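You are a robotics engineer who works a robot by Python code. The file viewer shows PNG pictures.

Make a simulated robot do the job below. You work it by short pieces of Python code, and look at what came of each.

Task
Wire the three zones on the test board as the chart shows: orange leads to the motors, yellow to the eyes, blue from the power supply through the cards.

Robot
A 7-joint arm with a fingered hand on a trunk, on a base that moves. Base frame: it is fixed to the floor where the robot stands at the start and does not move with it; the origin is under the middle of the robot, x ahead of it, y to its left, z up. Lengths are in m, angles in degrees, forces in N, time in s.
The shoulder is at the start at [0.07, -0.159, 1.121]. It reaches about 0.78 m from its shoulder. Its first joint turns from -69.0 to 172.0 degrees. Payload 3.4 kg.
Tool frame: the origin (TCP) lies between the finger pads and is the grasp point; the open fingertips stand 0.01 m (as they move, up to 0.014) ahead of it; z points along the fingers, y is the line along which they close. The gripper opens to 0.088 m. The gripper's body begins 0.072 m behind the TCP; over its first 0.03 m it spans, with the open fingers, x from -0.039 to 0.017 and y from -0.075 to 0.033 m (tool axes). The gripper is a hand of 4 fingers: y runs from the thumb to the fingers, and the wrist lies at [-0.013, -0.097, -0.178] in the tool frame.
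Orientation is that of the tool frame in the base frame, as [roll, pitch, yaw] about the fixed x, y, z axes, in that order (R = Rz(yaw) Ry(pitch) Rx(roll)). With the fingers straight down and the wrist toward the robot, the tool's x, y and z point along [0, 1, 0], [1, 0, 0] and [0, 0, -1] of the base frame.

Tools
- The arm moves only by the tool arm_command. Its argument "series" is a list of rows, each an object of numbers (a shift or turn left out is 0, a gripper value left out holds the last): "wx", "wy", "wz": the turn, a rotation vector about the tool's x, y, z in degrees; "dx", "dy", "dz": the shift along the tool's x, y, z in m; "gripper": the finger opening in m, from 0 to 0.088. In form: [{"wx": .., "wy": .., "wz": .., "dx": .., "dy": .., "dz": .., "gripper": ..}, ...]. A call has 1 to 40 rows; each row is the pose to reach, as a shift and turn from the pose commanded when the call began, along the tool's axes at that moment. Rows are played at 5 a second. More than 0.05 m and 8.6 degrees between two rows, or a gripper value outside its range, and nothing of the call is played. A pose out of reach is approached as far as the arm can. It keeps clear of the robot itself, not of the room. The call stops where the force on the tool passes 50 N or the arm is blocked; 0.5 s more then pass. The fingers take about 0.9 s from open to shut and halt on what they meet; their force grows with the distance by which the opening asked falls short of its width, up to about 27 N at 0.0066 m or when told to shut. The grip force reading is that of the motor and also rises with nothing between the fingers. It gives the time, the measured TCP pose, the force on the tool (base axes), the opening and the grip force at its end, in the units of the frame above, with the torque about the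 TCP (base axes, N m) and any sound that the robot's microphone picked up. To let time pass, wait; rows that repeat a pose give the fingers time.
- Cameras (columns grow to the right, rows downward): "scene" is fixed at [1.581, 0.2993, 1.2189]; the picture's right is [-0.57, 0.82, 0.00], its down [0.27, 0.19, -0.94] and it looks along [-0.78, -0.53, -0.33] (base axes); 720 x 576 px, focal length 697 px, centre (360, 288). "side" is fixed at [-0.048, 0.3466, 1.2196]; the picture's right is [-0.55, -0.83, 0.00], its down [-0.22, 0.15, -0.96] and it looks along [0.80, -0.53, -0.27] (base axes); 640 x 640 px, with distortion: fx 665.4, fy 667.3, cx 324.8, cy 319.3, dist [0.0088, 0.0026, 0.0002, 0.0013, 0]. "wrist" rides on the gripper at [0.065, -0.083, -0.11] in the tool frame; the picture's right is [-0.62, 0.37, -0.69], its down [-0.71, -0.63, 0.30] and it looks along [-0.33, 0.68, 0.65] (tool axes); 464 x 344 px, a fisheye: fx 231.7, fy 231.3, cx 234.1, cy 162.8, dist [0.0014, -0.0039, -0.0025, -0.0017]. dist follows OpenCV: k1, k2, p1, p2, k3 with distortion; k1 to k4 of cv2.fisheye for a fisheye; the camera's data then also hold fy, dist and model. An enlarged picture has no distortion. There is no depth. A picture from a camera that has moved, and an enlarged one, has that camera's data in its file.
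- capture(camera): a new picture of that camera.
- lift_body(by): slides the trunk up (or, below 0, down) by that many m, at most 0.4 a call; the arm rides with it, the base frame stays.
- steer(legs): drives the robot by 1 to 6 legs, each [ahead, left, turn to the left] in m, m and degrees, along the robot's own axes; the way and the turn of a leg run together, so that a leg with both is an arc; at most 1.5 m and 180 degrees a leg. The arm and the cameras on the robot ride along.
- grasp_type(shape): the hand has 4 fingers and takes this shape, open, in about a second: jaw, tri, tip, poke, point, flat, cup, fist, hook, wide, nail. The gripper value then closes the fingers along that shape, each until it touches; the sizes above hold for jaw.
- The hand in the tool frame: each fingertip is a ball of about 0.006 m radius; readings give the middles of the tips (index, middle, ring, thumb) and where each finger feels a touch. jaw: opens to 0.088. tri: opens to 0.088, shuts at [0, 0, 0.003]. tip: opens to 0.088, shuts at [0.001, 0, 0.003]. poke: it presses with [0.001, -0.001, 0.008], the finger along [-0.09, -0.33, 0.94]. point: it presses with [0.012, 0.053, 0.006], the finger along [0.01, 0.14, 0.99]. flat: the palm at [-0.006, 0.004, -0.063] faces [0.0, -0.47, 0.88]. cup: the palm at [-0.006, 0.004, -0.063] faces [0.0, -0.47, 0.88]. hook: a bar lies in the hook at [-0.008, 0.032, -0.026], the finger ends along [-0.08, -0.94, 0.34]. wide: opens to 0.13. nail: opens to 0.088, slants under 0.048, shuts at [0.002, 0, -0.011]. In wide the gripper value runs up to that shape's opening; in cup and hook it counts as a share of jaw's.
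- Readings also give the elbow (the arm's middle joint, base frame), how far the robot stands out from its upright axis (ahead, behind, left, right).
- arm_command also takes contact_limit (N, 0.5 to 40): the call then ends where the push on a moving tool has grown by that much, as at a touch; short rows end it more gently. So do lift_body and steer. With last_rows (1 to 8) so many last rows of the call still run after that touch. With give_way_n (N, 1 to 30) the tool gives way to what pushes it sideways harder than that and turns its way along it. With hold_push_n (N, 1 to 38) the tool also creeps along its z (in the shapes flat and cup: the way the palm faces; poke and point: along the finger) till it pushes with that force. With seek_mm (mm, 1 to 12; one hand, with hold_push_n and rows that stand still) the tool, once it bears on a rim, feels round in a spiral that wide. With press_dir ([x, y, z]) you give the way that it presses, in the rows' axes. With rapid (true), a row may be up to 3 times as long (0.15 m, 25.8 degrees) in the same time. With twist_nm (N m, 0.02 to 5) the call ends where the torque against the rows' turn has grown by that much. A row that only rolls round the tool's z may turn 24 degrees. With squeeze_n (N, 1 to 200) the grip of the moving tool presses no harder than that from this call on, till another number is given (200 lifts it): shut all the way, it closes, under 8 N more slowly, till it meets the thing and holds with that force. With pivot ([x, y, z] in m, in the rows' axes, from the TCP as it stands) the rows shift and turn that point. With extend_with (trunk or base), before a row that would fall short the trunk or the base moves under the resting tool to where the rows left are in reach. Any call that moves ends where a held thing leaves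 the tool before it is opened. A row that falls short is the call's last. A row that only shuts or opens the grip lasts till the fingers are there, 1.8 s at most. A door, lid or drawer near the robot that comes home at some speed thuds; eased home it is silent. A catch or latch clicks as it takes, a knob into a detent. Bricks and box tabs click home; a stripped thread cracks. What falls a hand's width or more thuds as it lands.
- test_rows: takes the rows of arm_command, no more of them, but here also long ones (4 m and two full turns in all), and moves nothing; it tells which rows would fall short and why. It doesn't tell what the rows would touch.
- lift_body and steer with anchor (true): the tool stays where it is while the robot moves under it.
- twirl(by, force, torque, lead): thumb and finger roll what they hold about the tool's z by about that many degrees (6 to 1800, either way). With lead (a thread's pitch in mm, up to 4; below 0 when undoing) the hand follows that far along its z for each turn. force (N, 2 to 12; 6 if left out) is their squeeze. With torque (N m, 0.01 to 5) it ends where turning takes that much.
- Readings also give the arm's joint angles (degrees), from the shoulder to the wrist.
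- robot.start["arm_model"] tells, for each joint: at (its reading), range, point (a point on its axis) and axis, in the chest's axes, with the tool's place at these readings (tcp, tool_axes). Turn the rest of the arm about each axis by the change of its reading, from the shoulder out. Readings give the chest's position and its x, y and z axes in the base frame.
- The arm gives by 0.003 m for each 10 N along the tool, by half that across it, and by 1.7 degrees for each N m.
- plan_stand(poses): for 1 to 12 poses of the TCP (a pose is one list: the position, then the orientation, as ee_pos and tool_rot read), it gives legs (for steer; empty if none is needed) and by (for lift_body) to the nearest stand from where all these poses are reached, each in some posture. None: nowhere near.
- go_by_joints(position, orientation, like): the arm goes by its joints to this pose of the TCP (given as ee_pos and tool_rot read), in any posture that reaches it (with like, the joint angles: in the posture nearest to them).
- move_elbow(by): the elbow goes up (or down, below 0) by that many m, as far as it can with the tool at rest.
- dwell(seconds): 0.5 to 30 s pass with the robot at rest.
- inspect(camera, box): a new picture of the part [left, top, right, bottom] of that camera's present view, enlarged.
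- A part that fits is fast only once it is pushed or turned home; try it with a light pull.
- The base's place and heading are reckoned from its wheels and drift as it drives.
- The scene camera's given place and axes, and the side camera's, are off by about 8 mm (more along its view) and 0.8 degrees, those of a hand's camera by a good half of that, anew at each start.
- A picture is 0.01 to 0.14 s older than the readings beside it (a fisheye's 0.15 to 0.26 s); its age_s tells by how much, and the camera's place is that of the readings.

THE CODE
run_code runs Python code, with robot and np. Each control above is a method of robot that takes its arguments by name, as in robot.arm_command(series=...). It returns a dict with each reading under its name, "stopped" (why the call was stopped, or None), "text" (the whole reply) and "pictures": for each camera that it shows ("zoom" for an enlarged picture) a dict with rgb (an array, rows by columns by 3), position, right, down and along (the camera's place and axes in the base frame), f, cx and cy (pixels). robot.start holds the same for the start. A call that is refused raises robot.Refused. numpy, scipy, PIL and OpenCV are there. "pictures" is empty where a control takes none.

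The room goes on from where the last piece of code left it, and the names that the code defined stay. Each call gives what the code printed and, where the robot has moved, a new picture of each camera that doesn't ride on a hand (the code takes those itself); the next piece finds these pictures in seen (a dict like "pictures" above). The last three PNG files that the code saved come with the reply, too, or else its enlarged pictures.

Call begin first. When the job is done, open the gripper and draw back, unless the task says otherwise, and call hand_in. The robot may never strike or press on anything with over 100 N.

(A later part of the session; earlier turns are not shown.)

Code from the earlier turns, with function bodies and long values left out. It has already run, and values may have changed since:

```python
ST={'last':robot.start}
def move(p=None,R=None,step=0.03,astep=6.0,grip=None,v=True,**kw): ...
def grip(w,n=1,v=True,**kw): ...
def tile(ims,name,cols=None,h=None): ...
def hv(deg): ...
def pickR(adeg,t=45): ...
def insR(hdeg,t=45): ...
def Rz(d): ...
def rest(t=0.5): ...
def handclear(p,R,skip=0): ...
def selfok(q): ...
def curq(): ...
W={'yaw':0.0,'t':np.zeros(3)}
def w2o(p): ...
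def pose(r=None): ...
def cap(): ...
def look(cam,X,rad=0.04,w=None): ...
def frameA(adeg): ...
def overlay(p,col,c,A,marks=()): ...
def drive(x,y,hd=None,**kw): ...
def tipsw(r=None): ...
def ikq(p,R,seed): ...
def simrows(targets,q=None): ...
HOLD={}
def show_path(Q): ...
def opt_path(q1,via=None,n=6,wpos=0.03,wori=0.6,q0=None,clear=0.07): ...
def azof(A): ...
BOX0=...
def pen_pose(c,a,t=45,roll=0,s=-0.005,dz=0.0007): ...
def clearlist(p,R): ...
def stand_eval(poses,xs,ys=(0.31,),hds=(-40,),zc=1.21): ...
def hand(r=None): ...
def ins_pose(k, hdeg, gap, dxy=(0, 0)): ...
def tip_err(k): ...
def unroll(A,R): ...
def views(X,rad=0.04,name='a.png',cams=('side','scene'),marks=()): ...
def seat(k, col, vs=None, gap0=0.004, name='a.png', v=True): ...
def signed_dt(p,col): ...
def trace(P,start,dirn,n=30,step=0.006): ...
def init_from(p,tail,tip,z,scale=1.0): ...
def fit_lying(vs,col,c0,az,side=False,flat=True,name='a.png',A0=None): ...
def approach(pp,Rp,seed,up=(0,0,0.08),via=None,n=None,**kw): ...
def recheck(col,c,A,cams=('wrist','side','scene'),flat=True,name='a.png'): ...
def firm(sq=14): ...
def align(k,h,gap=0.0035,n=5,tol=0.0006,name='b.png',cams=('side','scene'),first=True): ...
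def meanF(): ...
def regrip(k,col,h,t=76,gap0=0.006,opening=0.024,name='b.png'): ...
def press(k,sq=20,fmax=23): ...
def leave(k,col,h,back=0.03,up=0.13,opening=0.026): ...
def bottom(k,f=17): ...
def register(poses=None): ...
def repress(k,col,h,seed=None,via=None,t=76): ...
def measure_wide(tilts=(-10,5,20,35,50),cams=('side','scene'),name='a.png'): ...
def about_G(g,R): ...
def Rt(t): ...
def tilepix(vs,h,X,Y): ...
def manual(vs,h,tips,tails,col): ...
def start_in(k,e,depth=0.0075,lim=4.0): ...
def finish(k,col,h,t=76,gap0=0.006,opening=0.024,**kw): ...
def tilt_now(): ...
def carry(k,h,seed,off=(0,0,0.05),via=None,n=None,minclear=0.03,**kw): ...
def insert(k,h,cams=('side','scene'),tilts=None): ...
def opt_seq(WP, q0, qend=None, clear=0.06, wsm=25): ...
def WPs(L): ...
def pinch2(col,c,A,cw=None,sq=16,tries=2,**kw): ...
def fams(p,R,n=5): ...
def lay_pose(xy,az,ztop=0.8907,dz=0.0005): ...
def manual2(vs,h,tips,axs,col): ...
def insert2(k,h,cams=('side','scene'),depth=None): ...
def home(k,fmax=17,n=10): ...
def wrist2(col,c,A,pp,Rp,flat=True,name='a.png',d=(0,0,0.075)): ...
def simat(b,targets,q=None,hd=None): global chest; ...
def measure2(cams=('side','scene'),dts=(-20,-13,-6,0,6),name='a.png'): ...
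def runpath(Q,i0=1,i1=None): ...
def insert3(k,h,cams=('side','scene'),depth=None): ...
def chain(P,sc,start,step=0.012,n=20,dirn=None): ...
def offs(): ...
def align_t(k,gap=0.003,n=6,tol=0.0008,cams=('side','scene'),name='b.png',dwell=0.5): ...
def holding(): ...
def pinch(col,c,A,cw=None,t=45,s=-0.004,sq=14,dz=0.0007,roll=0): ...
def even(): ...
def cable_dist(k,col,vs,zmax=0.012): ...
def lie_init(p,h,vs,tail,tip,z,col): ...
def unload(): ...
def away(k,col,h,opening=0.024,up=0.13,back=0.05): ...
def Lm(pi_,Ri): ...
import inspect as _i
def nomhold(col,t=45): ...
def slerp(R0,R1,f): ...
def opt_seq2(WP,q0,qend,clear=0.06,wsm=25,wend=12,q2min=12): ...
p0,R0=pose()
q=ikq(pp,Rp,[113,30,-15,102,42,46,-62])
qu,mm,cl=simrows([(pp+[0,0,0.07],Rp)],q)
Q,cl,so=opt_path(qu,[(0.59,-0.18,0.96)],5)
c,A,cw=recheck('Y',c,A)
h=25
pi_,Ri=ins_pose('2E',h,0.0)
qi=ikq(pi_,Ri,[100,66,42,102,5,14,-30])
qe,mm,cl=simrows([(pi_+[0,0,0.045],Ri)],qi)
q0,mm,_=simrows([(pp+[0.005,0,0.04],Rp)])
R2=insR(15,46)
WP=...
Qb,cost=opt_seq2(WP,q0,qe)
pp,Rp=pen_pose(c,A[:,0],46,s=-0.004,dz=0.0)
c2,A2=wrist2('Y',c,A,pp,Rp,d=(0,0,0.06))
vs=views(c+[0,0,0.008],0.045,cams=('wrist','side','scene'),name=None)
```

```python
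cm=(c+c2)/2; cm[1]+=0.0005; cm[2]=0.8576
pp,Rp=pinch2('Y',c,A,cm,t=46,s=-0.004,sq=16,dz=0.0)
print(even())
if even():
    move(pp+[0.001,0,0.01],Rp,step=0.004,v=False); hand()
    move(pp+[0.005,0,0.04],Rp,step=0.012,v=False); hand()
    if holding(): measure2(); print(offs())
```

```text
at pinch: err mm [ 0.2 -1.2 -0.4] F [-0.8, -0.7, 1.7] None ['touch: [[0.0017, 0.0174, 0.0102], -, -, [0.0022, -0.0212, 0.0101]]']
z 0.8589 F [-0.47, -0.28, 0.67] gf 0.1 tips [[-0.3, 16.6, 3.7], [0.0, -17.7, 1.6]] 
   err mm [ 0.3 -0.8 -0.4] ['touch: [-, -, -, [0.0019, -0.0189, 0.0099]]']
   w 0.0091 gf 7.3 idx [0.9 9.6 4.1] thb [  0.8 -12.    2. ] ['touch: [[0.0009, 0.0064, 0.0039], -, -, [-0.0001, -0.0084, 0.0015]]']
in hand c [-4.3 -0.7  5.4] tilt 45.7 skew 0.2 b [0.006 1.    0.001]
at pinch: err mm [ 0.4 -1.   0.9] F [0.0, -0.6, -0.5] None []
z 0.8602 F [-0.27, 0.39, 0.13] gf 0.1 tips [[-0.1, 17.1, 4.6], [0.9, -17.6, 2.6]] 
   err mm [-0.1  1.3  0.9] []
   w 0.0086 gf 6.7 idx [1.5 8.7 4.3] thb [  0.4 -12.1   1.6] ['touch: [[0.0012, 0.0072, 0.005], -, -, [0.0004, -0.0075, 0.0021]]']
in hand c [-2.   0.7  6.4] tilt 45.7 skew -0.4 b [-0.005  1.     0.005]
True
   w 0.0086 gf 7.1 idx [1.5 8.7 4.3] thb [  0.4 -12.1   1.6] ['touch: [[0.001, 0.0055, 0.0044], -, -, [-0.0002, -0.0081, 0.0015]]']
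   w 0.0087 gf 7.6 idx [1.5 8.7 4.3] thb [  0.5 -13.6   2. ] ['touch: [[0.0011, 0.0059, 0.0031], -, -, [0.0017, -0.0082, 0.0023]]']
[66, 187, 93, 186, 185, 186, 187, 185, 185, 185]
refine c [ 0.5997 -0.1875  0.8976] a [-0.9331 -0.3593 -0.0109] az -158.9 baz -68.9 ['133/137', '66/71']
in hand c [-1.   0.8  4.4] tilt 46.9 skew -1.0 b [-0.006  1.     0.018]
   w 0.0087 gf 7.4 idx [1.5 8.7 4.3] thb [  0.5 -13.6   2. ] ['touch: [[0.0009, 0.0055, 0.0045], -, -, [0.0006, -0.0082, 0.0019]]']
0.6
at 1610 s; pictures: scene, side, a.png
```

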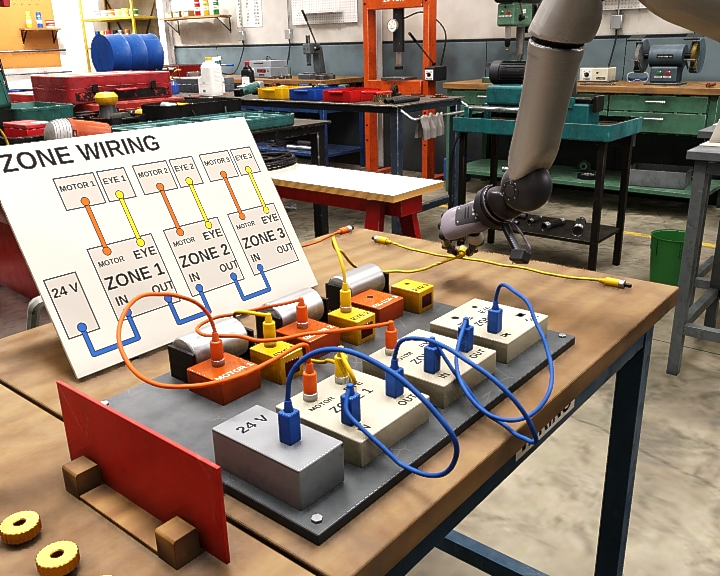

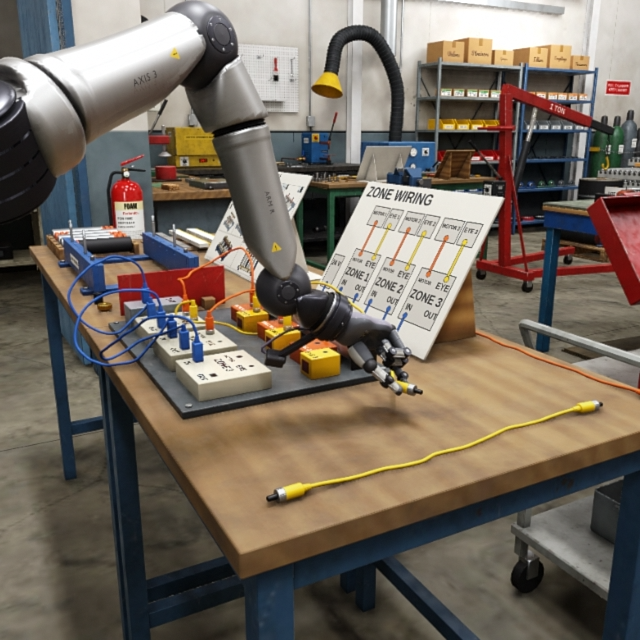

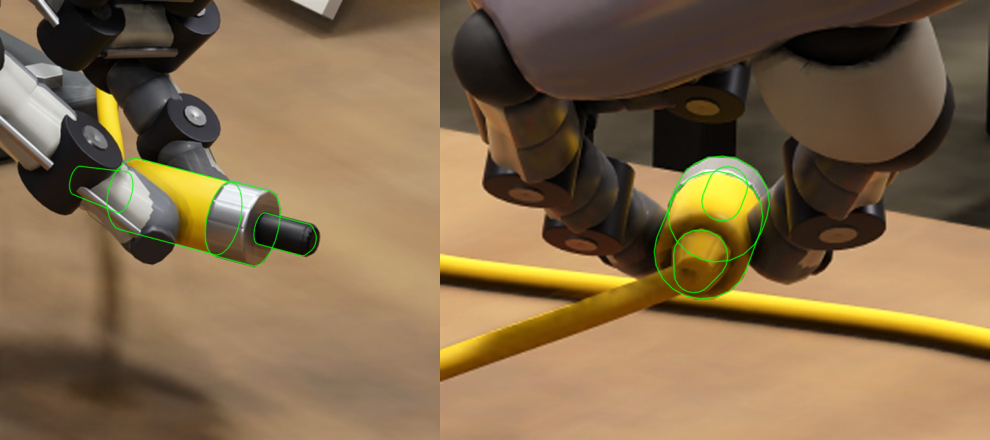

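```python
runpath(Qb,1,3); hand()
if holding(): runpath(Qb,3,6); hand()
```

```text
t=1613.1 pos [0.7006, -0.142, 1.0851] rot [-172.2, 7.4, 26.8] F [-0.7, 0.7, 0.3] T [0.01, 0.03, 0.02] w 0.0088 gf 7.3 stop None
  q [158.6, 7.0, -40.9, 112.3, 31.9, -19.3, -45.2]
   w 0.0088 gf 7.3 idx [2.1 8.9 4.2] thb [ -0.9 -11.5   2.5] ['touch: [[0.0008, 0.0052, 0.0022], -, -, [0.0001, -0.0073, 0.0022]]']
t=1617.1 pos [1.0602, -0.1069, 1.1391] rot [179.6, -43.4, 25.5] F [-0.7, -0.2, -0.4] T [-0.02, 0.02, 0.0] w 0.0069 gf 7.2 stop None
  q [141.3, 21.4, 7.3, 85.3, 40.7, -10.5, -15.1]
   w 0.0069 gf 7.2 idx [0.4 6.7 2.9] thb [ -1.6 -12.6   1.7] ['touch: [[0.0012, 0.0054, 0.0034], -, -, [-0.0012, -0.0076, 0.003]]']
at 1617 s; pictures: scene, side
```

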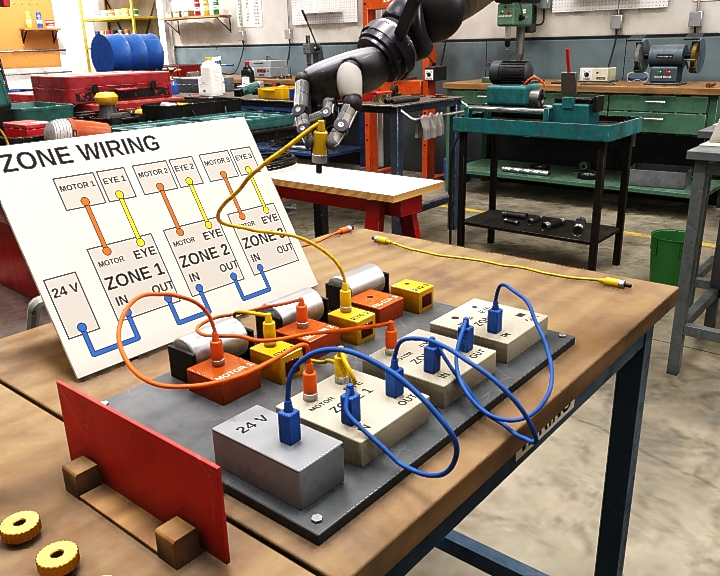

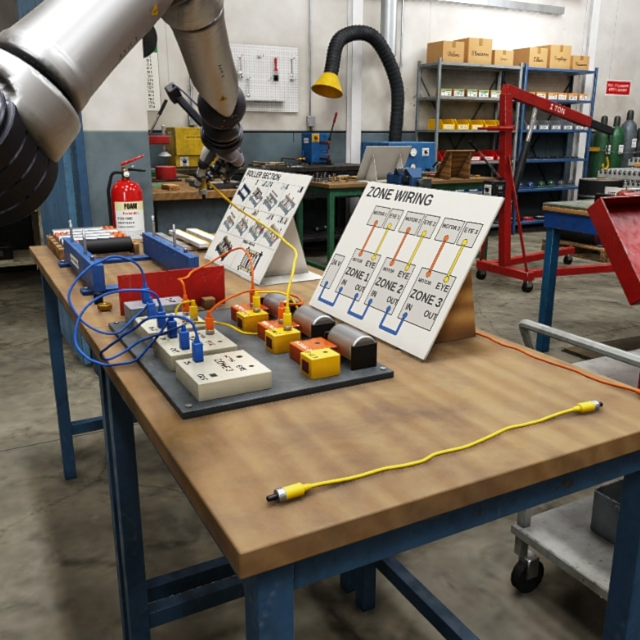

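```python
runpath(Qb,6); hand()
if holding():
    c,A=measure2(dts=(-20,-10,0,10)); print(offs(),tilt_now()); tip_err('2E')
```

```text
t=1621.3 pos [0.9322, -0.0727, 0.9681] rot [179.6, -44.2, 25.5] F [-0.1, 0.4, 1.0] T [-0.03, 0.03, -0.01] w 0.0069 gf 6.7 stop None
  q [122.8, 69.0, 28.5, 109.6, 16.6, 13.4, -38.8]
   w 0.0069 gf 6.7 idx [0.4 6.7 2.9] thb [ -0.8 -13.3   2.4] ['touch: [[0.0012, 0.0053, 0.004], -, -, [-0.0015, -0.0094, 0.0038]]']
[72, 202, 91, 203, 90, 206, 113, 202]
refine c [ 0.9348 -0.0759  0.9615] a [-0.0081 -0.0849 -0.9964] az -95.4 baz -64.1 ['84/98', '123/129']
in hand c [-2.4  0.1  6.7] tilt 43.3 skew 4.1 b [ 0.061  0.997 -0.039]
   w 0.0069 gf 6.6 idx [0.4 6.7 2.9] thb [ -0.8 -13.3   2.4] ['touch: [[0.0008, 0.006, 0.0034], -, -, [-0.0008, -0.0093, 0.0024]]']
1.4 43.3195751776064
tip-socket mm [-1.2 -1.1 45.4] lean deg [-0.5 -4.9]
at 1622 s; pictures: scene, side, a.png
```

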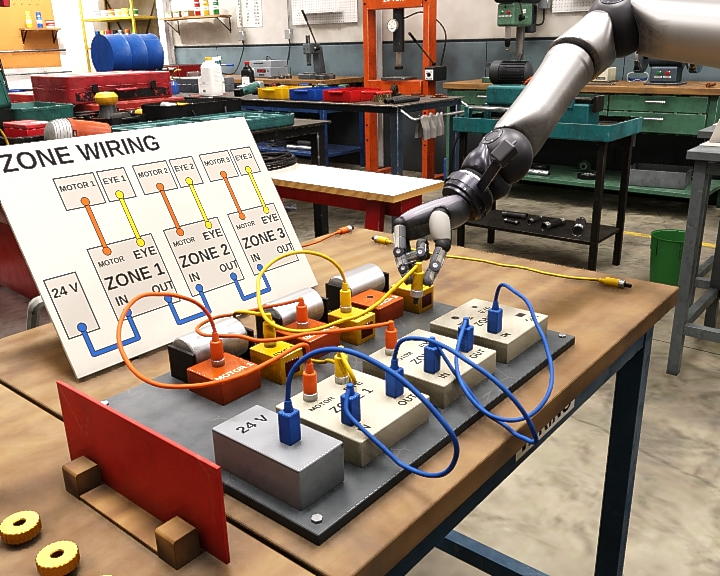

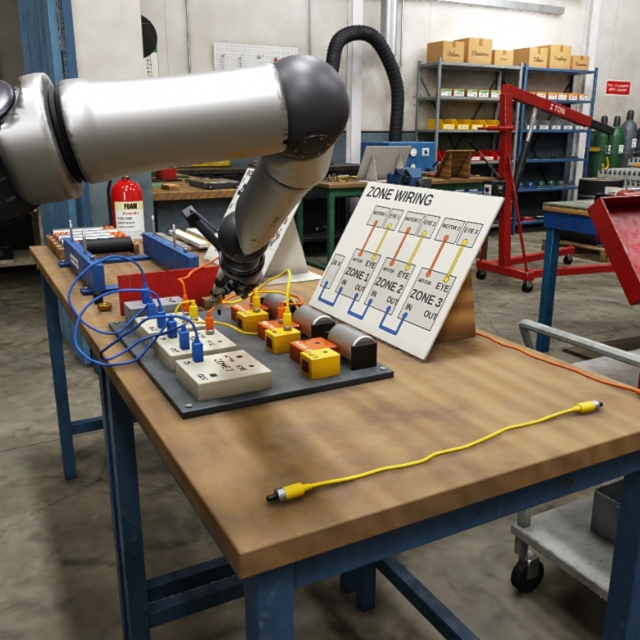

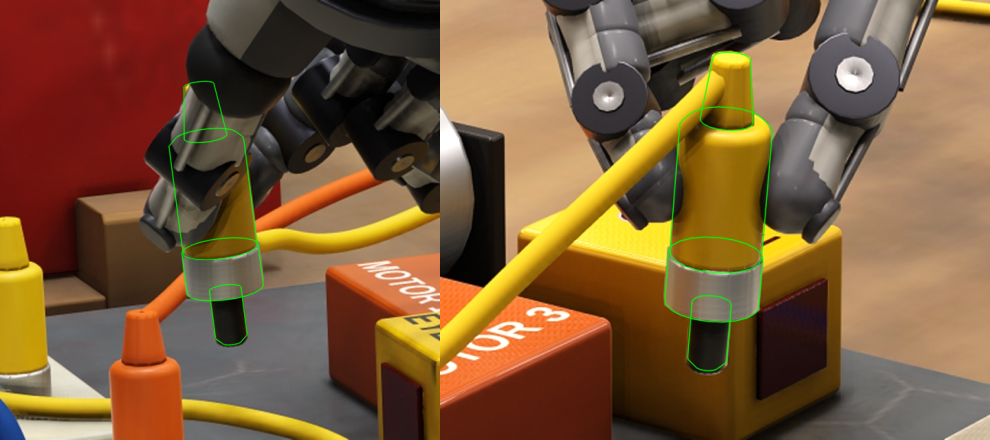

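```python
pi_,Ri=ins_pose('2E',25,0.025); move(pi_,Ri,step=0.012,astep=4,v=False); hand()
gap=insert3('2E',25); print(gap)
```

```text
w 0.0069 gf 6.9 idx [0.4 6.7 2.9] thb [ -0.8 -13.3   2.4] ['touch: [[0.0014, 0.0049, 0.0037], -, -, [-0.0003, -0.0088, 0.0026]]']
hand clearance at depth (np.float64(0.022910895174828434), 11)
6 ['106/110', '114/119'] tip-socket mm [-0.6 -1.3 11.2] lean deg [ 0.4 -0. ] 
4.6 ['87/88', '121/128'] 1.1 tip-socket mm [-0.6 -0.7  6.9] lean deg [-0.  -0.2] 
6 ['109/111', '121/127'] 0.5 tip-socket mm [0.2 0.3 4.1] lean deg [0.4 0. ] 
in hand c [-2.7 -0.6  5.9] tilt 44.1 skew 4.5 b [ 0.065  0.997 -0.044]
   w 0.0069 gf 7.7 idx [0.4 6.7 2.9] thb [ -0.8 -13.3   2.4] ['touch: [[0.0009, 0.005, 0.004], -, -, [-0.0008, -0.0092, 0.0029]]']
dz -8.1 F [-1.0, 1.9, 1.2] stop None
   w 0.0054 gf 11.5 idx [4.6 8.6 4.1] thb [ -0.2 -12.3   3.1] ['touch: [[0.0039, 0.0055, 0.0034], -, -, [0.0004, -0.009, 0.0027]]']
z 0.9180 F [-0.54, 0.37, 3.75] gf 15.8 tips [[2.4, 6.5, 3.4], [-0.9, -12.1, 2.6]] 
z 0.9165 F [0.05, 0.23, 4.05] gf 16.2 tips [[2.4, 6.5, 3.4], [-0.9, -12.1, 2.6]] 
z 0.9162 F [-0.16, -0.31, 5.08] gf 15.9 tips [[2.9, 7.5, 4.2], [-0.9, -12.1, 2.6]] 
estimated depth mm 6.0
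seat 2E gap mm [-0.   0.3  5.3] lean [-1.7 -2.2] score 186
0.005292476231078758
at 1633 s; pictures: scene, side, b.png, a.png
```

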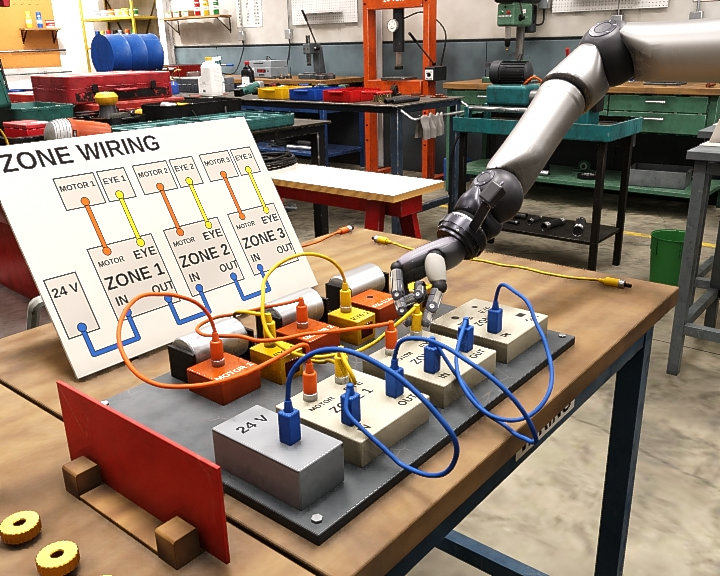

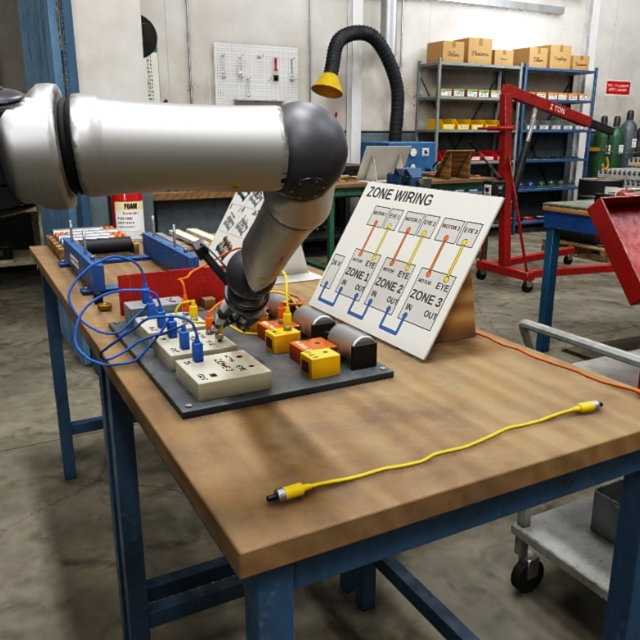

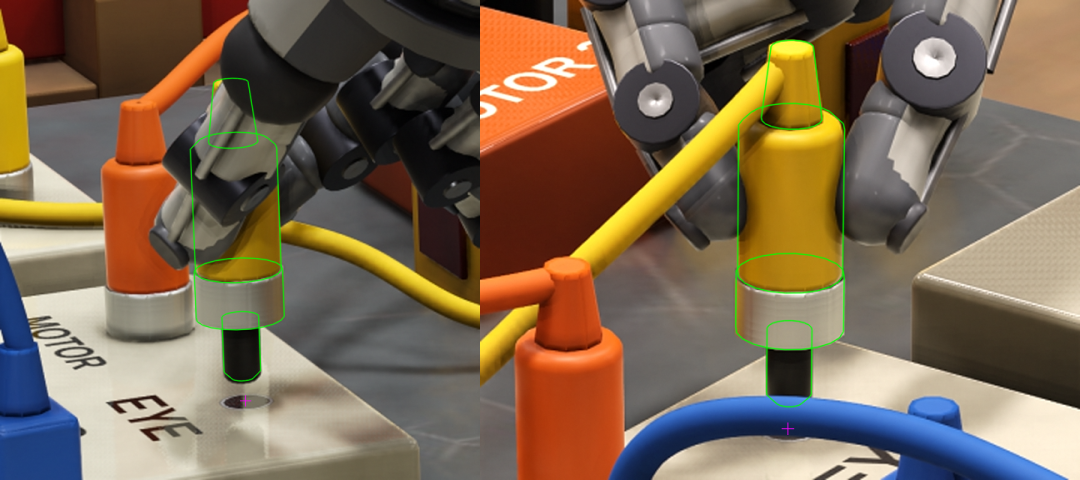

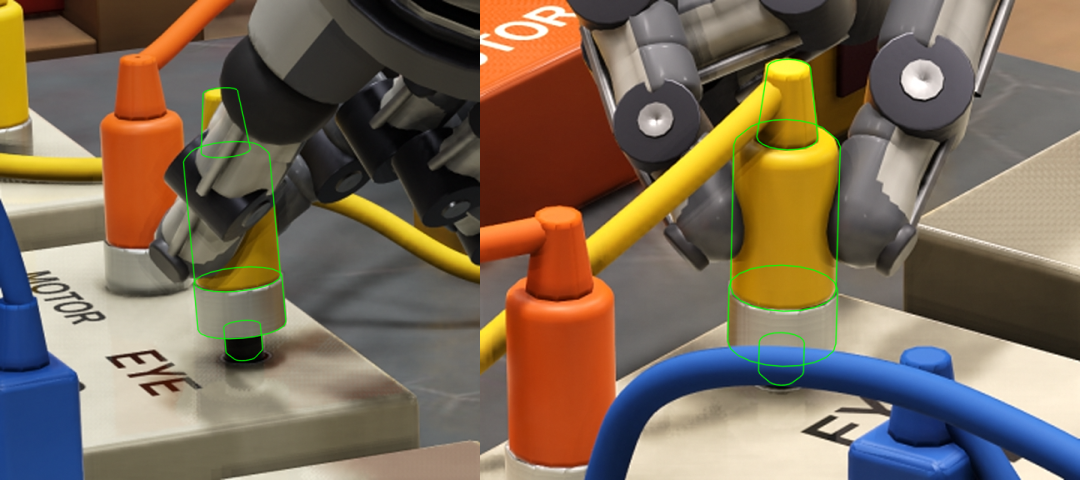

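```python
grip(0.0,n=2,squeeze_n=20,v=False); hand()
sn=home('2E'); print(sn)
c,A,gap=seat('2E','Y',gap0=0.001)
if sn and gap<0.0005:
    unload(); grip(0.021,n=2,v=False); p0,R0=pose()
    move(p0-hv(25)*0.022+[0,0,0.008],step=0.008,v=False)
    print(away('2E','Y',25,opening=0.022,up=0.11,back=0.03))
```

```text
w 0.0050 gf 20.2 idx [0.7 6.6 4.3] thb [ -0.9 -12.1   2.6] ['touch: [[0.0004, 0.0054, 0.0034], -, -, [-0.0003, -0.009, 0.0029]]']
z 0.9149 F [0.7, -0.33, 8.41] gf 19.8 tips [[1.4, 6.6, 2.9], [-0.7, -11.3, 3.4]] 
z 0.9131 F [0.13, -1.65, 10.71] gf 20.6 tips [[1.4, 6.6, 2.9], [-0.7, -11.3, 3.4]] 
z 0.9098 F [0.24, -0.65, 8.97] gf 19.7 tips [[1.4, 6.6, 2.9], [-0.6, -11.9, 3.5]] ['heard: snap']
z 0.9097 F [-0.29, -0.97, 11.54] gf 20.1 tips [[1.4, 6.6, 2.9], [-2.3, -11.2, 2.3]] 
z 0.9099 F [-1.01, 0.2, 15.91] gf 20.0 tips [[1.4, 6.6, 2.9], [-2.3, -11.2, 2.3]] 
True
seat 2E gap mm [-0.2 -0.1 -0.5] lean [ 0.2 -0.1] score 157
z 0.9096 F [-0.42, 0.61, 9.26] gf 19.5 tips [[1.4, 6.6, 2.9], [-2.3, -11.2, 2.3]] 
z 0.9102 F [-0.85, 1.01, 4.98] gf 20.2 tips [[1.4, 6.6, 2.9], [-2.3, -11.2, 2.3]] 
seat 2E gap mm [-0.2 -0.1 -0.5] lean [-0.  -0.1] score 280
-0.000493478702585759
at 1647 s; pictures: scene, side, a.png, b.png
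```

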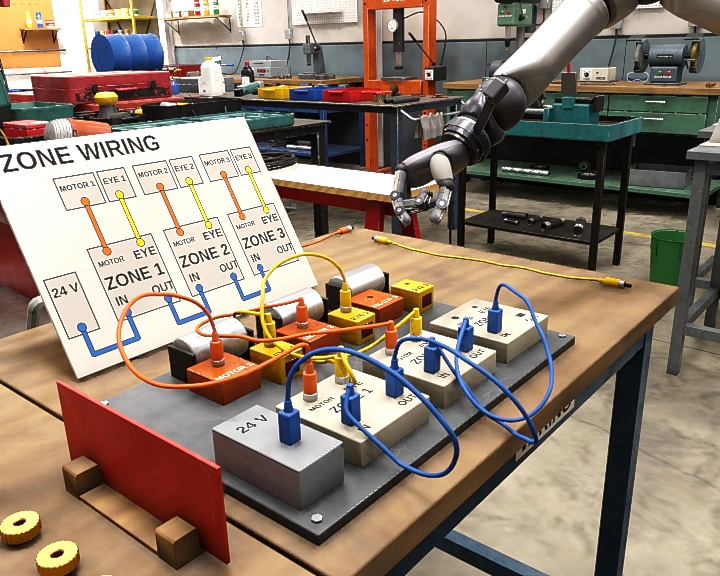

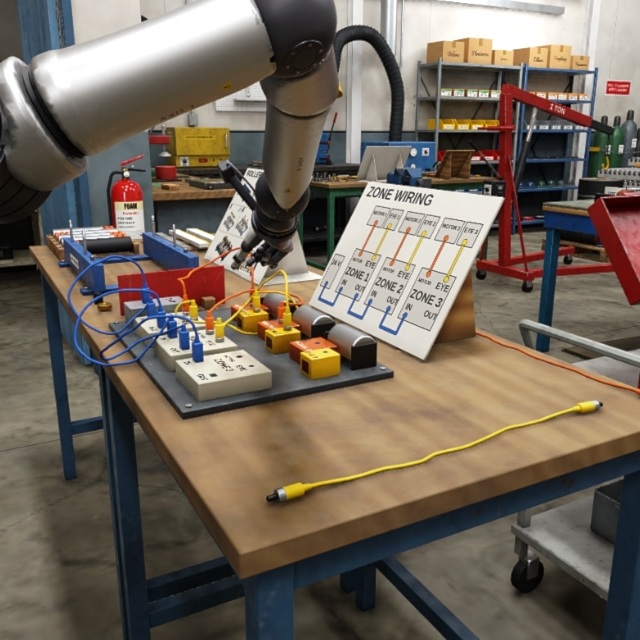

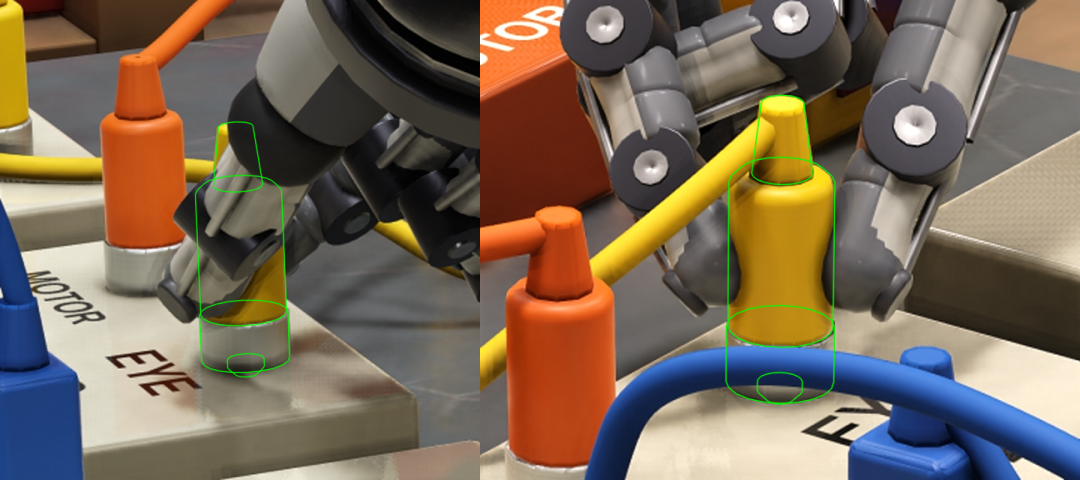

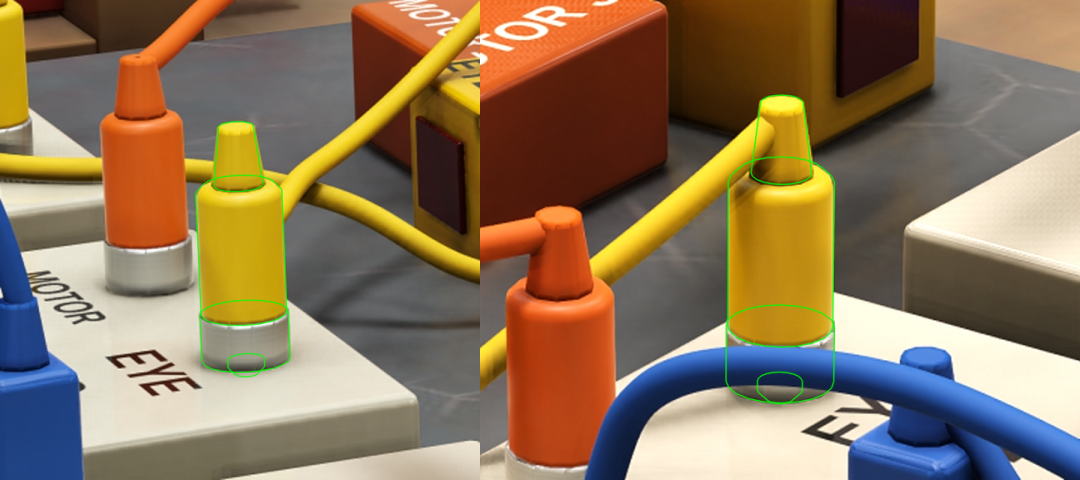

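```python
vs=views([0.46,-0.535,0.858],0.06,name='a.png')
v2=views([0.76,-0.50,0.87],0.14,name='b.png',cams=('side',))
print(BOX0[:6])
```

```text
[(-0.535, 1.6, -0.54, 0.165, 0.8507), (-0.231, 0.254, -0.22, 0.12, 0.8607), (0.187, 0.243, -0.018, 0.092, 0.9027), (0.308, 0.32, -0.142, 0.084, 0.941), (0.28, 0.35, -0.12, 0.06, 0.885), (0.36, 1.6, -0.5, 0.17, 0.93)]
at 1647 s; pictures: a.png, b.png
```

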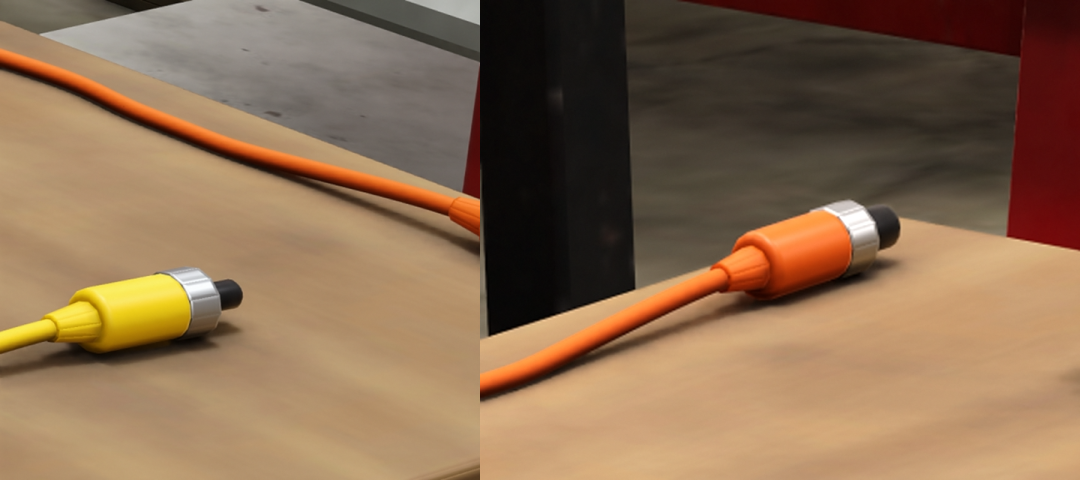

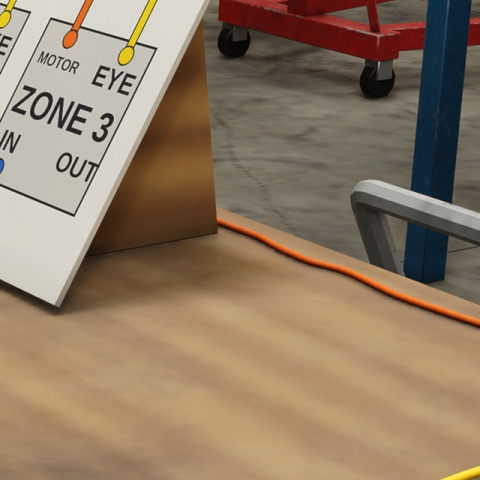

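```python
def hitz(vs,q,z,h=480):
    o,d=tilepix(vs,h,*q); return (o+d*(z-o[2])/d[2]).round(3)
print('prop corner',hitz(v2,(217,233),0.8507),'prop front',hitz(v2,(88,255),0.8507),'chart corner',hitz(v2,(59,310),0.8507))
print('cable',[hitz(v2,q,0.853).tolist() for q in [(218,222),(300,258),(350,272),(420,304),(478,322)]])
print('edge',[hitz(v2,q,0.8507).tolist() for q in [(218,208),(478,304)]],[hitz(vs,q,0.8507).tolist() for q in [(40,32),(462,193),(482,336),(900,217),(1078,250)]])
cO,az=lie_init(None,480,vs,(715,276),(895,224),0.8578,'O'); print(cO,az)
for t in (0,20,45):
    pp,Rp=pen_pose(cO,hv(az),t,s=-0.002,dz=0.0005)
    pb=(pp+[-0.12,0.0,0.12],Rp); pl=(np.array([0.58,-0.1,0.86]),Rz(-60)@Rp)
    print(t); stand_eval([(pp,Rp),pb,pl],xs=(0.05,0.12),ys=(-0.05,-0.15),hds=(0,))
```

```text
prop corner [ 0.821 -0.545  0.851] prop front [ 0.83  -0.45   0.851] chart corner [ 0.766 -0.371  0.851]
cable [[0.832, -0.557, 0.853], [0.755, -0.544, 0.853], [0.721, -0.548, 0.853], [0.663, -0.537, 0.853], [0.627, -0.54, 0.853]]
edge [[0.859, -0.584, 0.851], [0.65, -0.569, 0.851]] [[0.627, -0.569, 0.851], [0.501, -0.557, 0.851], [0.526, -0.559, 0.851], [0.41, -0.542, 0.851], [0.413, -0.495, 0.851]]
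len 0.05144870103310675
[ 0.4629 -0.5267  0.8578] 172.09171793048645
0
(0.05, -0.05, 0) [50, 20, '--']
(0.12, -0.05, 0) [39, 10, 19]
(0.05, -0.15, 0) [42, 6, '--']
(0.12, -0.15, 0) [26, '--', 11]
20
(0.05, -0.05, 0) [54, 30, '--']
(0.12, -0.05, 0) [52, 20, 16]
(0.05, -0.15, 0) [46, 20, '--']
(0.12, -0.15, 0) [41, 6, 12]
45
(0.05, -0.05, 0) [11, 41, '--']
(0.12, -0.05, 0) [42, 36, 11]
(0.05, -0.15, 0) [30, 38, '--']
(0.12, -0.15, 0) [42, 23, '--']
at 1647 s; pictures: none, as the robot has not moved
```

```python
pT=np.array([0.72,-0.08,1.10]); RT=pickR(120,10)
F=fams(pT,RT)
qT=ikq(pT,RT,[150,15,-40,110,-10,-35,85]); print(qT.round(0),selfok(qT))
Q,cl,so=opt_path(qT,None,4); show_path(Q)
```

```text
15 [154, 0, -22, 106, -32, -62, 104]
    12 [158, 49, 14, 106, 104, 101, -49]
    10 [160, 22, -7, 106, 125, 77, -59]
    9 [160, 37, 4, 106, -68, -90, 128]
[152.  -6. -26. 106. -24. -59.  98.] 0.04779960892011037
path cost 7.7 clear 0.095 self 0.047
[157.  62.  -6. 110.  20.  -2. -30.] [ 0.887 -0.099  1.028] a [ 0.64  0.35 -0.69] y [ 0.42 -0.91 -0.07] elbow [0.51 0.04 1.31]
[156.  35. -16. 105.  10. -20.   5.] [ 0.852 -0.1    1.036] a [ 0.44  0.45 -0.78] y [ 0.26 -0.89 -0.37] elbow [0.6  0.07 1.4 ]
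[155.  15. -23. 105.  -1. -34.  39.] [ 0.806 -0.094  1.058] a [ 0.27  0.43 -0.86] y [-0.15 -0.86 -0.48] elbow [0.66 0.13 1.44]
[155.   3. -26. 106. -13. -47.  69.] [ 0.762 -0.087  1.081] a [ 0.14  0.32 -0.94] y [-0.58 -0.74 -0.34] elbow [0.7  0.17 1.45]
[152.  -6. -26. 106. -24. -59.  98.] [ 0.72 -0.08  1.1 ] a [-0.09  0.15 -0.98] y [-0.87 -0.5   0.  ] elbow [0.74 0.19 1.44]
at 1647 s; pictures: none, as the robot has not moved
```

```python
pT=np.array([0.75,-0.17,1.08]); RT=pickR(130,15)
qT=ikq(pT,RT,[140,10,-25,85,-20,-45,95]); print(qT.round(0),selfok(qT))
Q,cl,so=opt_path(qT,[(0.82,-0.11,1.08)],4); show_path(Q)
if cl>0.05 and so>0.04:
    runpath(Q)
    for a in [(0.40,0.44,None),(0.28,0.40,0),(0.17,0.15,None),(0.08,-0.05,None)]:
        r=drive(*a)
        if r['stopped']: print(r['text']); break
    print(pose()[0])
```

```text
[135.   4. -26.  80. -27. -65.  85.] 0.11783973649177604
path cost 7.1 clear 0.095 self 0.098
[157.  62.  -6. 110.  20.  -2. -30.] [ 0.887 -0.099  1.028] a [ 0.64  0.35 -0.69] y [ 0.42 -0.91 -0.07] elbow [0.51 0.04 1.31]
[156.  38. -14. 102.   9. -23.   2.] [ 0.859 -0.11   1.046] a [ 0.45  0.46 -0.77] y [ 0.33 -0.88 -0.34] elbow [0.58 0.07 1.39]
[155.  22. -20.  97.  -3. -39.  32.] [ 0.82  -0.117  1.076] a [ 0.27  0.46 -0.84] y [-0.01 -0.88 -0.48] elbow [0.64 0.11 1.43]
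[147.  11. -23.  89. -15. -52.  60.] [ 0.784 -0.143  1.079] a [ 0.09  0.36 -0.93] y [-0.46 -0.81 -0.36] elbow [0.7  0.12 1.42]
[135.   4. -26.  80. -27. -65.  85.] [ 0.75 -0.17  1.08] a [-0.17  0.2  -0.97] y [-0.77 -0.64  0.  ] elbow [0.76 0.11 1.38]
t=1652.6 pos [0.7485, -0.1674, 1.0793] rot [179.9, 15.2, -49.8] F [-0.6, 0.8, 0.7] T [-0.03, -0.03, 0.02] w 0.0232 gf 0.0 stop None
  q [135.1, 3.1, -27.1, 80.2, -25.3, -64.3, 84.3]
t=1654.9 pos [0.4804, -0.1706, 1.0786] rot [180.0, 15.3, -49.6] F [0.1, -0.9, -0.1] T [0.01, 0.01, -0.01] w 0.0232 gf 0.0 stop None
base [  0.3944   0.4421 -40.3774]
t=1658.7 pos [0.7465, -0.0055, 1.0788] rot [179.8, 15.3, -8.8] F [-0.2, 0.6, 0.7] T [0.02, 0.01, 0.02] w 0.0232 gf 0.1 stop None
base [0.2803 0.3989 0.4226]
t=1661.0 pos [0.6353, -0.2548, 1.0779] rot [179.9, 15.2, -8.5] F [0.4, -0.6, -0.4] T [0.01, 0.03, -0.03] w 0.0232 gf 0.1 stop None
base [0.1666 0.1498 0.7226]
t=1663.0 pos [0.546, -0.4575, 1.0765] rot [-180.0, 15.3, -8.8] F [-1.1, 0.3, 0.7] T [0.01, -0.02, 0.0] w 0.0232 gf 0.0 stop None
base [ 0.0788 -0.0462  0.2226]
[ 0.5442 -0.4596  1.0765]
at 1663 s; pictures: scene, side
```

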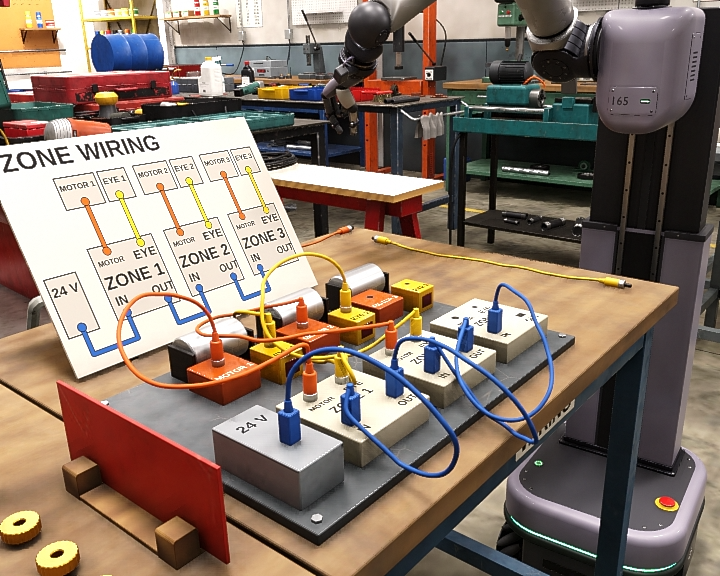

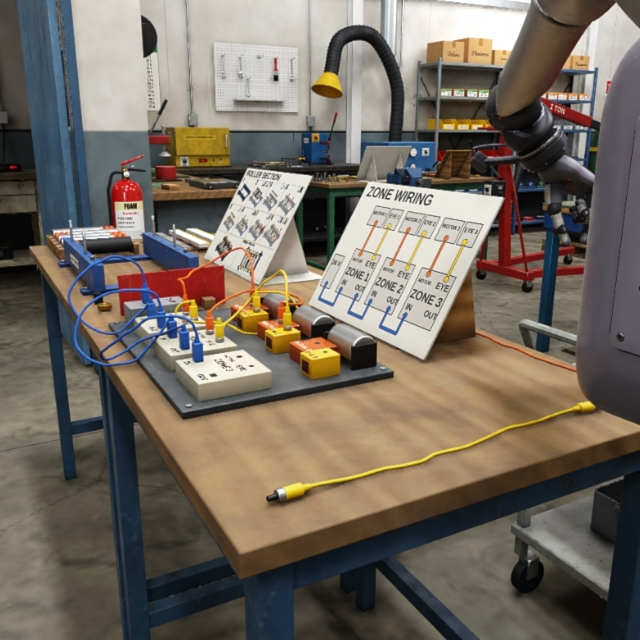

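```python
for a_,t_,P_ in [(250,-10,(0.55,-0.62,1.02)),(260,-20,(0.55,-0.62,1.02)),(240,0,(0.55,-0.62,1.02))]:
    print(a_,t_,simrows([(np.array(P_),pickR(a_,t_))]))
print(curq())
```

```text
250 -10 (array([161.7951,  75.6098,  -4.7901,  65.065 , -49.0519, -40.1118, -12.6049]), np.float64(4.328182847176748), np.float64(0.16608339409118297))
260 -20 (array([128.6881,  74.5531,  22.9035,  44.3118, -22.2752, -56.5902, -38.3552]), np.float64(2.7373604689281876), np.float64(0.16720640635756825))
240 0 (array([158.6077,  59.2483, -18.7877,  75.739 , -54.2025, -25.4326,  11.4903]), np.float64(11.392333622406113), np.float64(0.16423586712843086))
[134.9   3.2 -27.2  80.1 -25.3 -64.2  84.2]
at 1663 s; pictures: none, as the robot has not moved
```

```python
P_=np.array([0.56,-0.63,0.98]); R_=pickR(235,5)
print(simrows([(P_,R_)]))
move(P_,R_,step=0.025,astep=6,v=False); rest(); print(curq())
w=cap(); z1=look('wrist',[0.88,-0.56,0.86],0.13,w); z2=look('wrist',[0.70,-0.55,0.86],0.2,w)
tile([z1,z2],'a.png',h=640); vsw=[z1,z2]
```

```text
(array([141.6577,  52.8307, -16.3564,  72.3555, -55.2008, -18.4278,  23.579 ]), np.float64(27.924638488566643), np.float64(0.1382088364756229))
[142.   51.8 -17.7  73.2 -53.  -17.5  22.5]
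at 1666 s; pictures: scene, side, a.png
```

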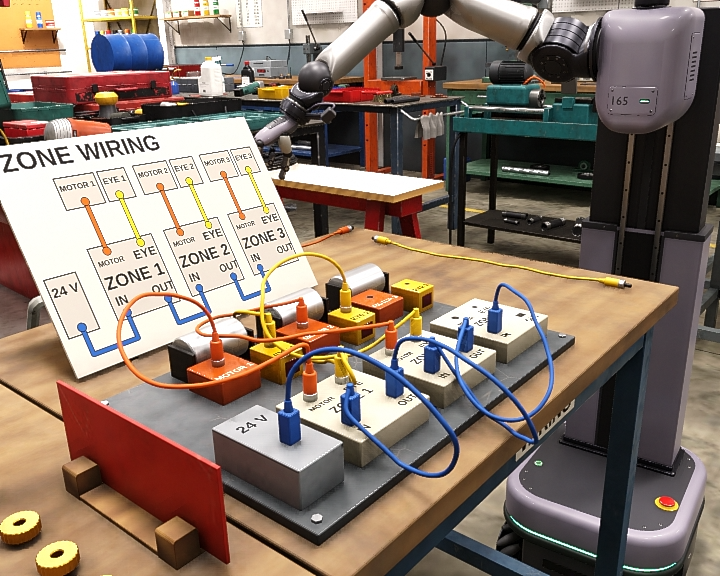

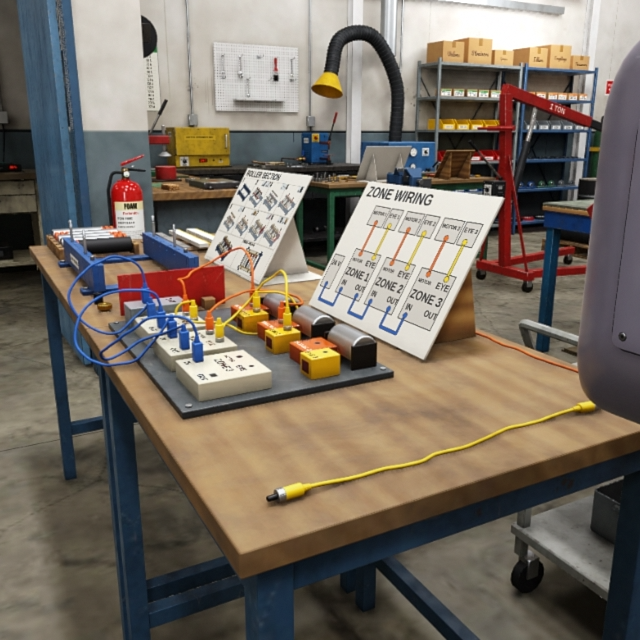

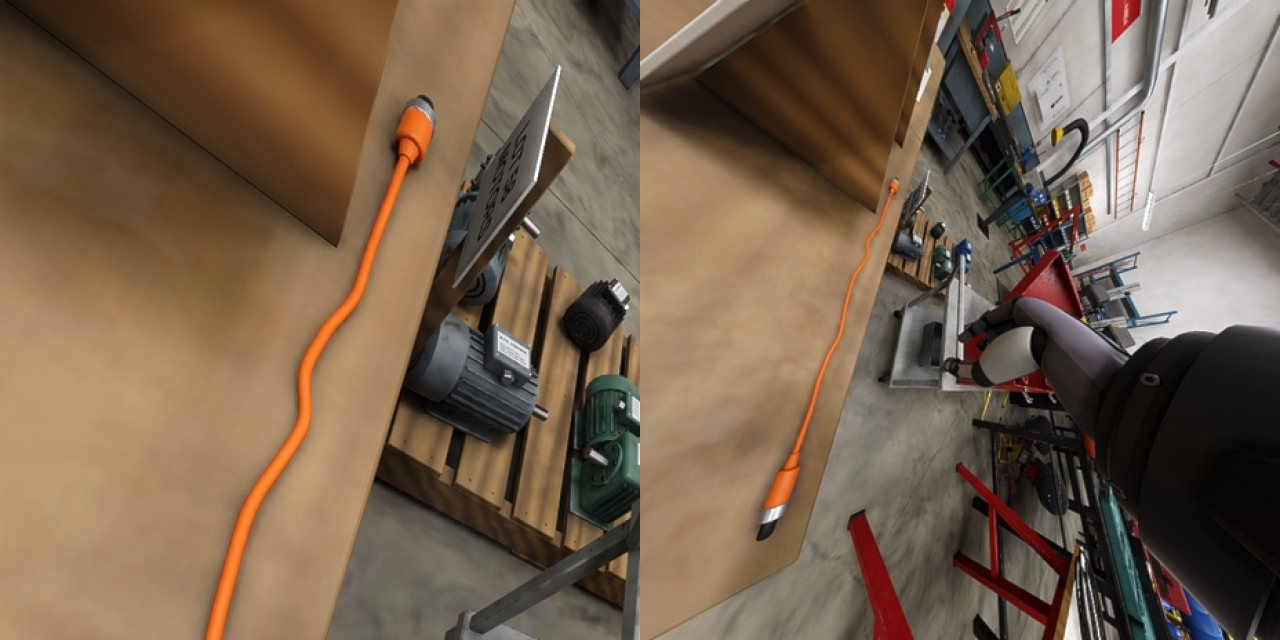

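```python
print('far tail',hitz(vsw,(405,160),0.858,640),'corner',hitz(vsw,(337,246),0.8507,640),'table corner',hitz(vsw,(799,558),0.8507,640))
c,az=lie_init(None,640,vsw,(795,455),(762,538),0.8578,'O'); print(c,az)
c,A=fit_lying([look('wrist',c,0.04,w)],'O',c,az,name='b.png') if False else (c,frameA(az))
pp,Rp=pen_pose(c,A[:,0],25,s=-0.002,dz=0.0005)
F=fams(pp,Rp)
print(simrows([(np.array([0.50,-0.56,0.97]),slerp(R_,Rp,0.6)),(pp+[0,0,0.05],Rp),(pp,Rp)]))
```

```text
far tail [ 0.88  -0.574  0.858] corner [ 0.81  -0.557  0.851] table corner [ 0.394 -0.563  0.851]
len 0.04896647697230252
[ 0.4481 -0.5386  0.8578] 173.65722227909035
    54 [112, 32, -11, 78, -61, -53, 103]
    52 [113, 42, 1, 78, 104, 63, -73]
    43 [112, 52, 14, 78, -89, -72, 109]
    36 [104, 13, -32, 78, -22, -40, 83]
    34 [105, 61, 30, 78, 80, 81, -72]
(array([105.0944,  14.5916, -30.5189,  78.0213, -26.2283, -41.0726,  85.521 ]), np.float64(29.967324481617283), np.float64(0.0144527174204473))
at 1666 s; pictures: none, as the robot has not moved
```

```python
move([0.50,-0.56,0.97],slerp(R_,Rp,0.6),step=0.025,v=False); move(pp+[0,0,0.03],Rp,step=0.02,v=False)
c2,A2=wrist2('O',c,A,pp,Rp,d=(0,0,0.07)); print(c2,azof(A2))
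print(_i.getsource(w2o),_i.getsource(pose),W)
```

```text
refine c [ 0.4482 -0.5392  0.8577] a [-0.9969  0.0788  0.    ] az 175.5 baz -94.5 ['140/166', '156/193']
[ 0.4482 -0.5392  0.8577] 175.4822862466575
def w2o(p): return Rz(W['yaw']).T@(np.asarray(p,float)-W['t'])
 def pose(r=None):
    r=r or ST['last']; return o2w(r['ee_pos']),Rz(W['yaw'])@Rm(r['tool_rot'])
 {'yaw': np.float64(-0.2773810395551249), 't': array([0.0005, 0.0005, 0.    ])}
at 1672 s; pictures: scene, side, a.png
```

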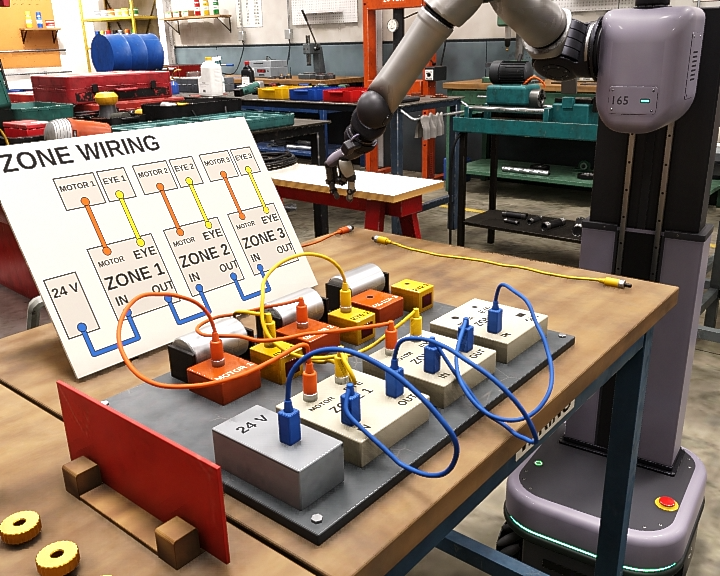

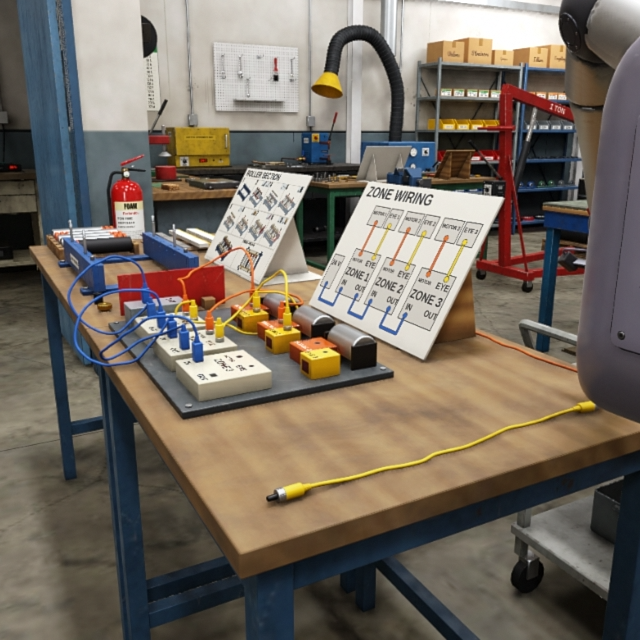

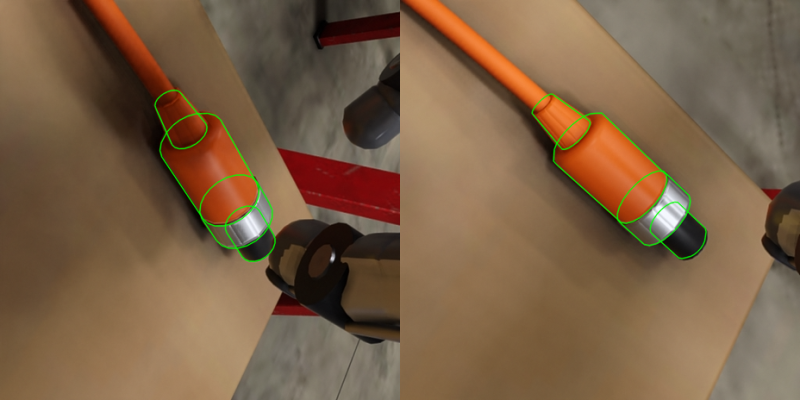

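```python
sh=np.array([0.0135,0.0125,0]); W['t']=W['t']+sh; c=c2+sh; A=A2
pp,Rp=pen_pose(c,A[:,0],25,s=-0.002,dz=0.0005); az0=azof(A)
LP=[((0.455,-0.515,0.875),172),((0.425,-0.47,0.93),168),((0.395,-0.42,1.01),160),((0.405,-0.34,1.05),150),((0.45,-0.20,1.02),130)]
LP=[(np.array(p_),Rz(a_-az0)@Rp) for p_,a_ in LP]
q=curq()
for t_ in [(pp,Rp)]+LP:
    q,mm,cl=simrows([t_],q); print(q.round(0),int(mm),round(selfok(q),3))
move(pp+[0,0,0.02],Rp,step=0.012,v=False); rest()
vs=views(c+[0,0,0.008],0.045,cams=('wrist','scene'),name=None); tile([overlay(p,'O',c,A,tipsw()[[0,3]]) for p in vs],'a.png',h=440)
```

```text
[106.  15. -30.  79. -30. -40.  87.] 33 0.187
[109.  14. -30.  83. -28. -41.  88.] 36 0.182
[122.   6. -32. 100. -27. -41.  91.] 28 0.154
[138.  -2. -32. 113. -23. -51.  92.] 21 0.1
[146. -10. -25. 114. -13. -66.  98.] 13 0.068
[138. -17. -13. 102.  10. -82. 120.] 5 0.09
at 1674 s; pictures: scene, side, a.png
```

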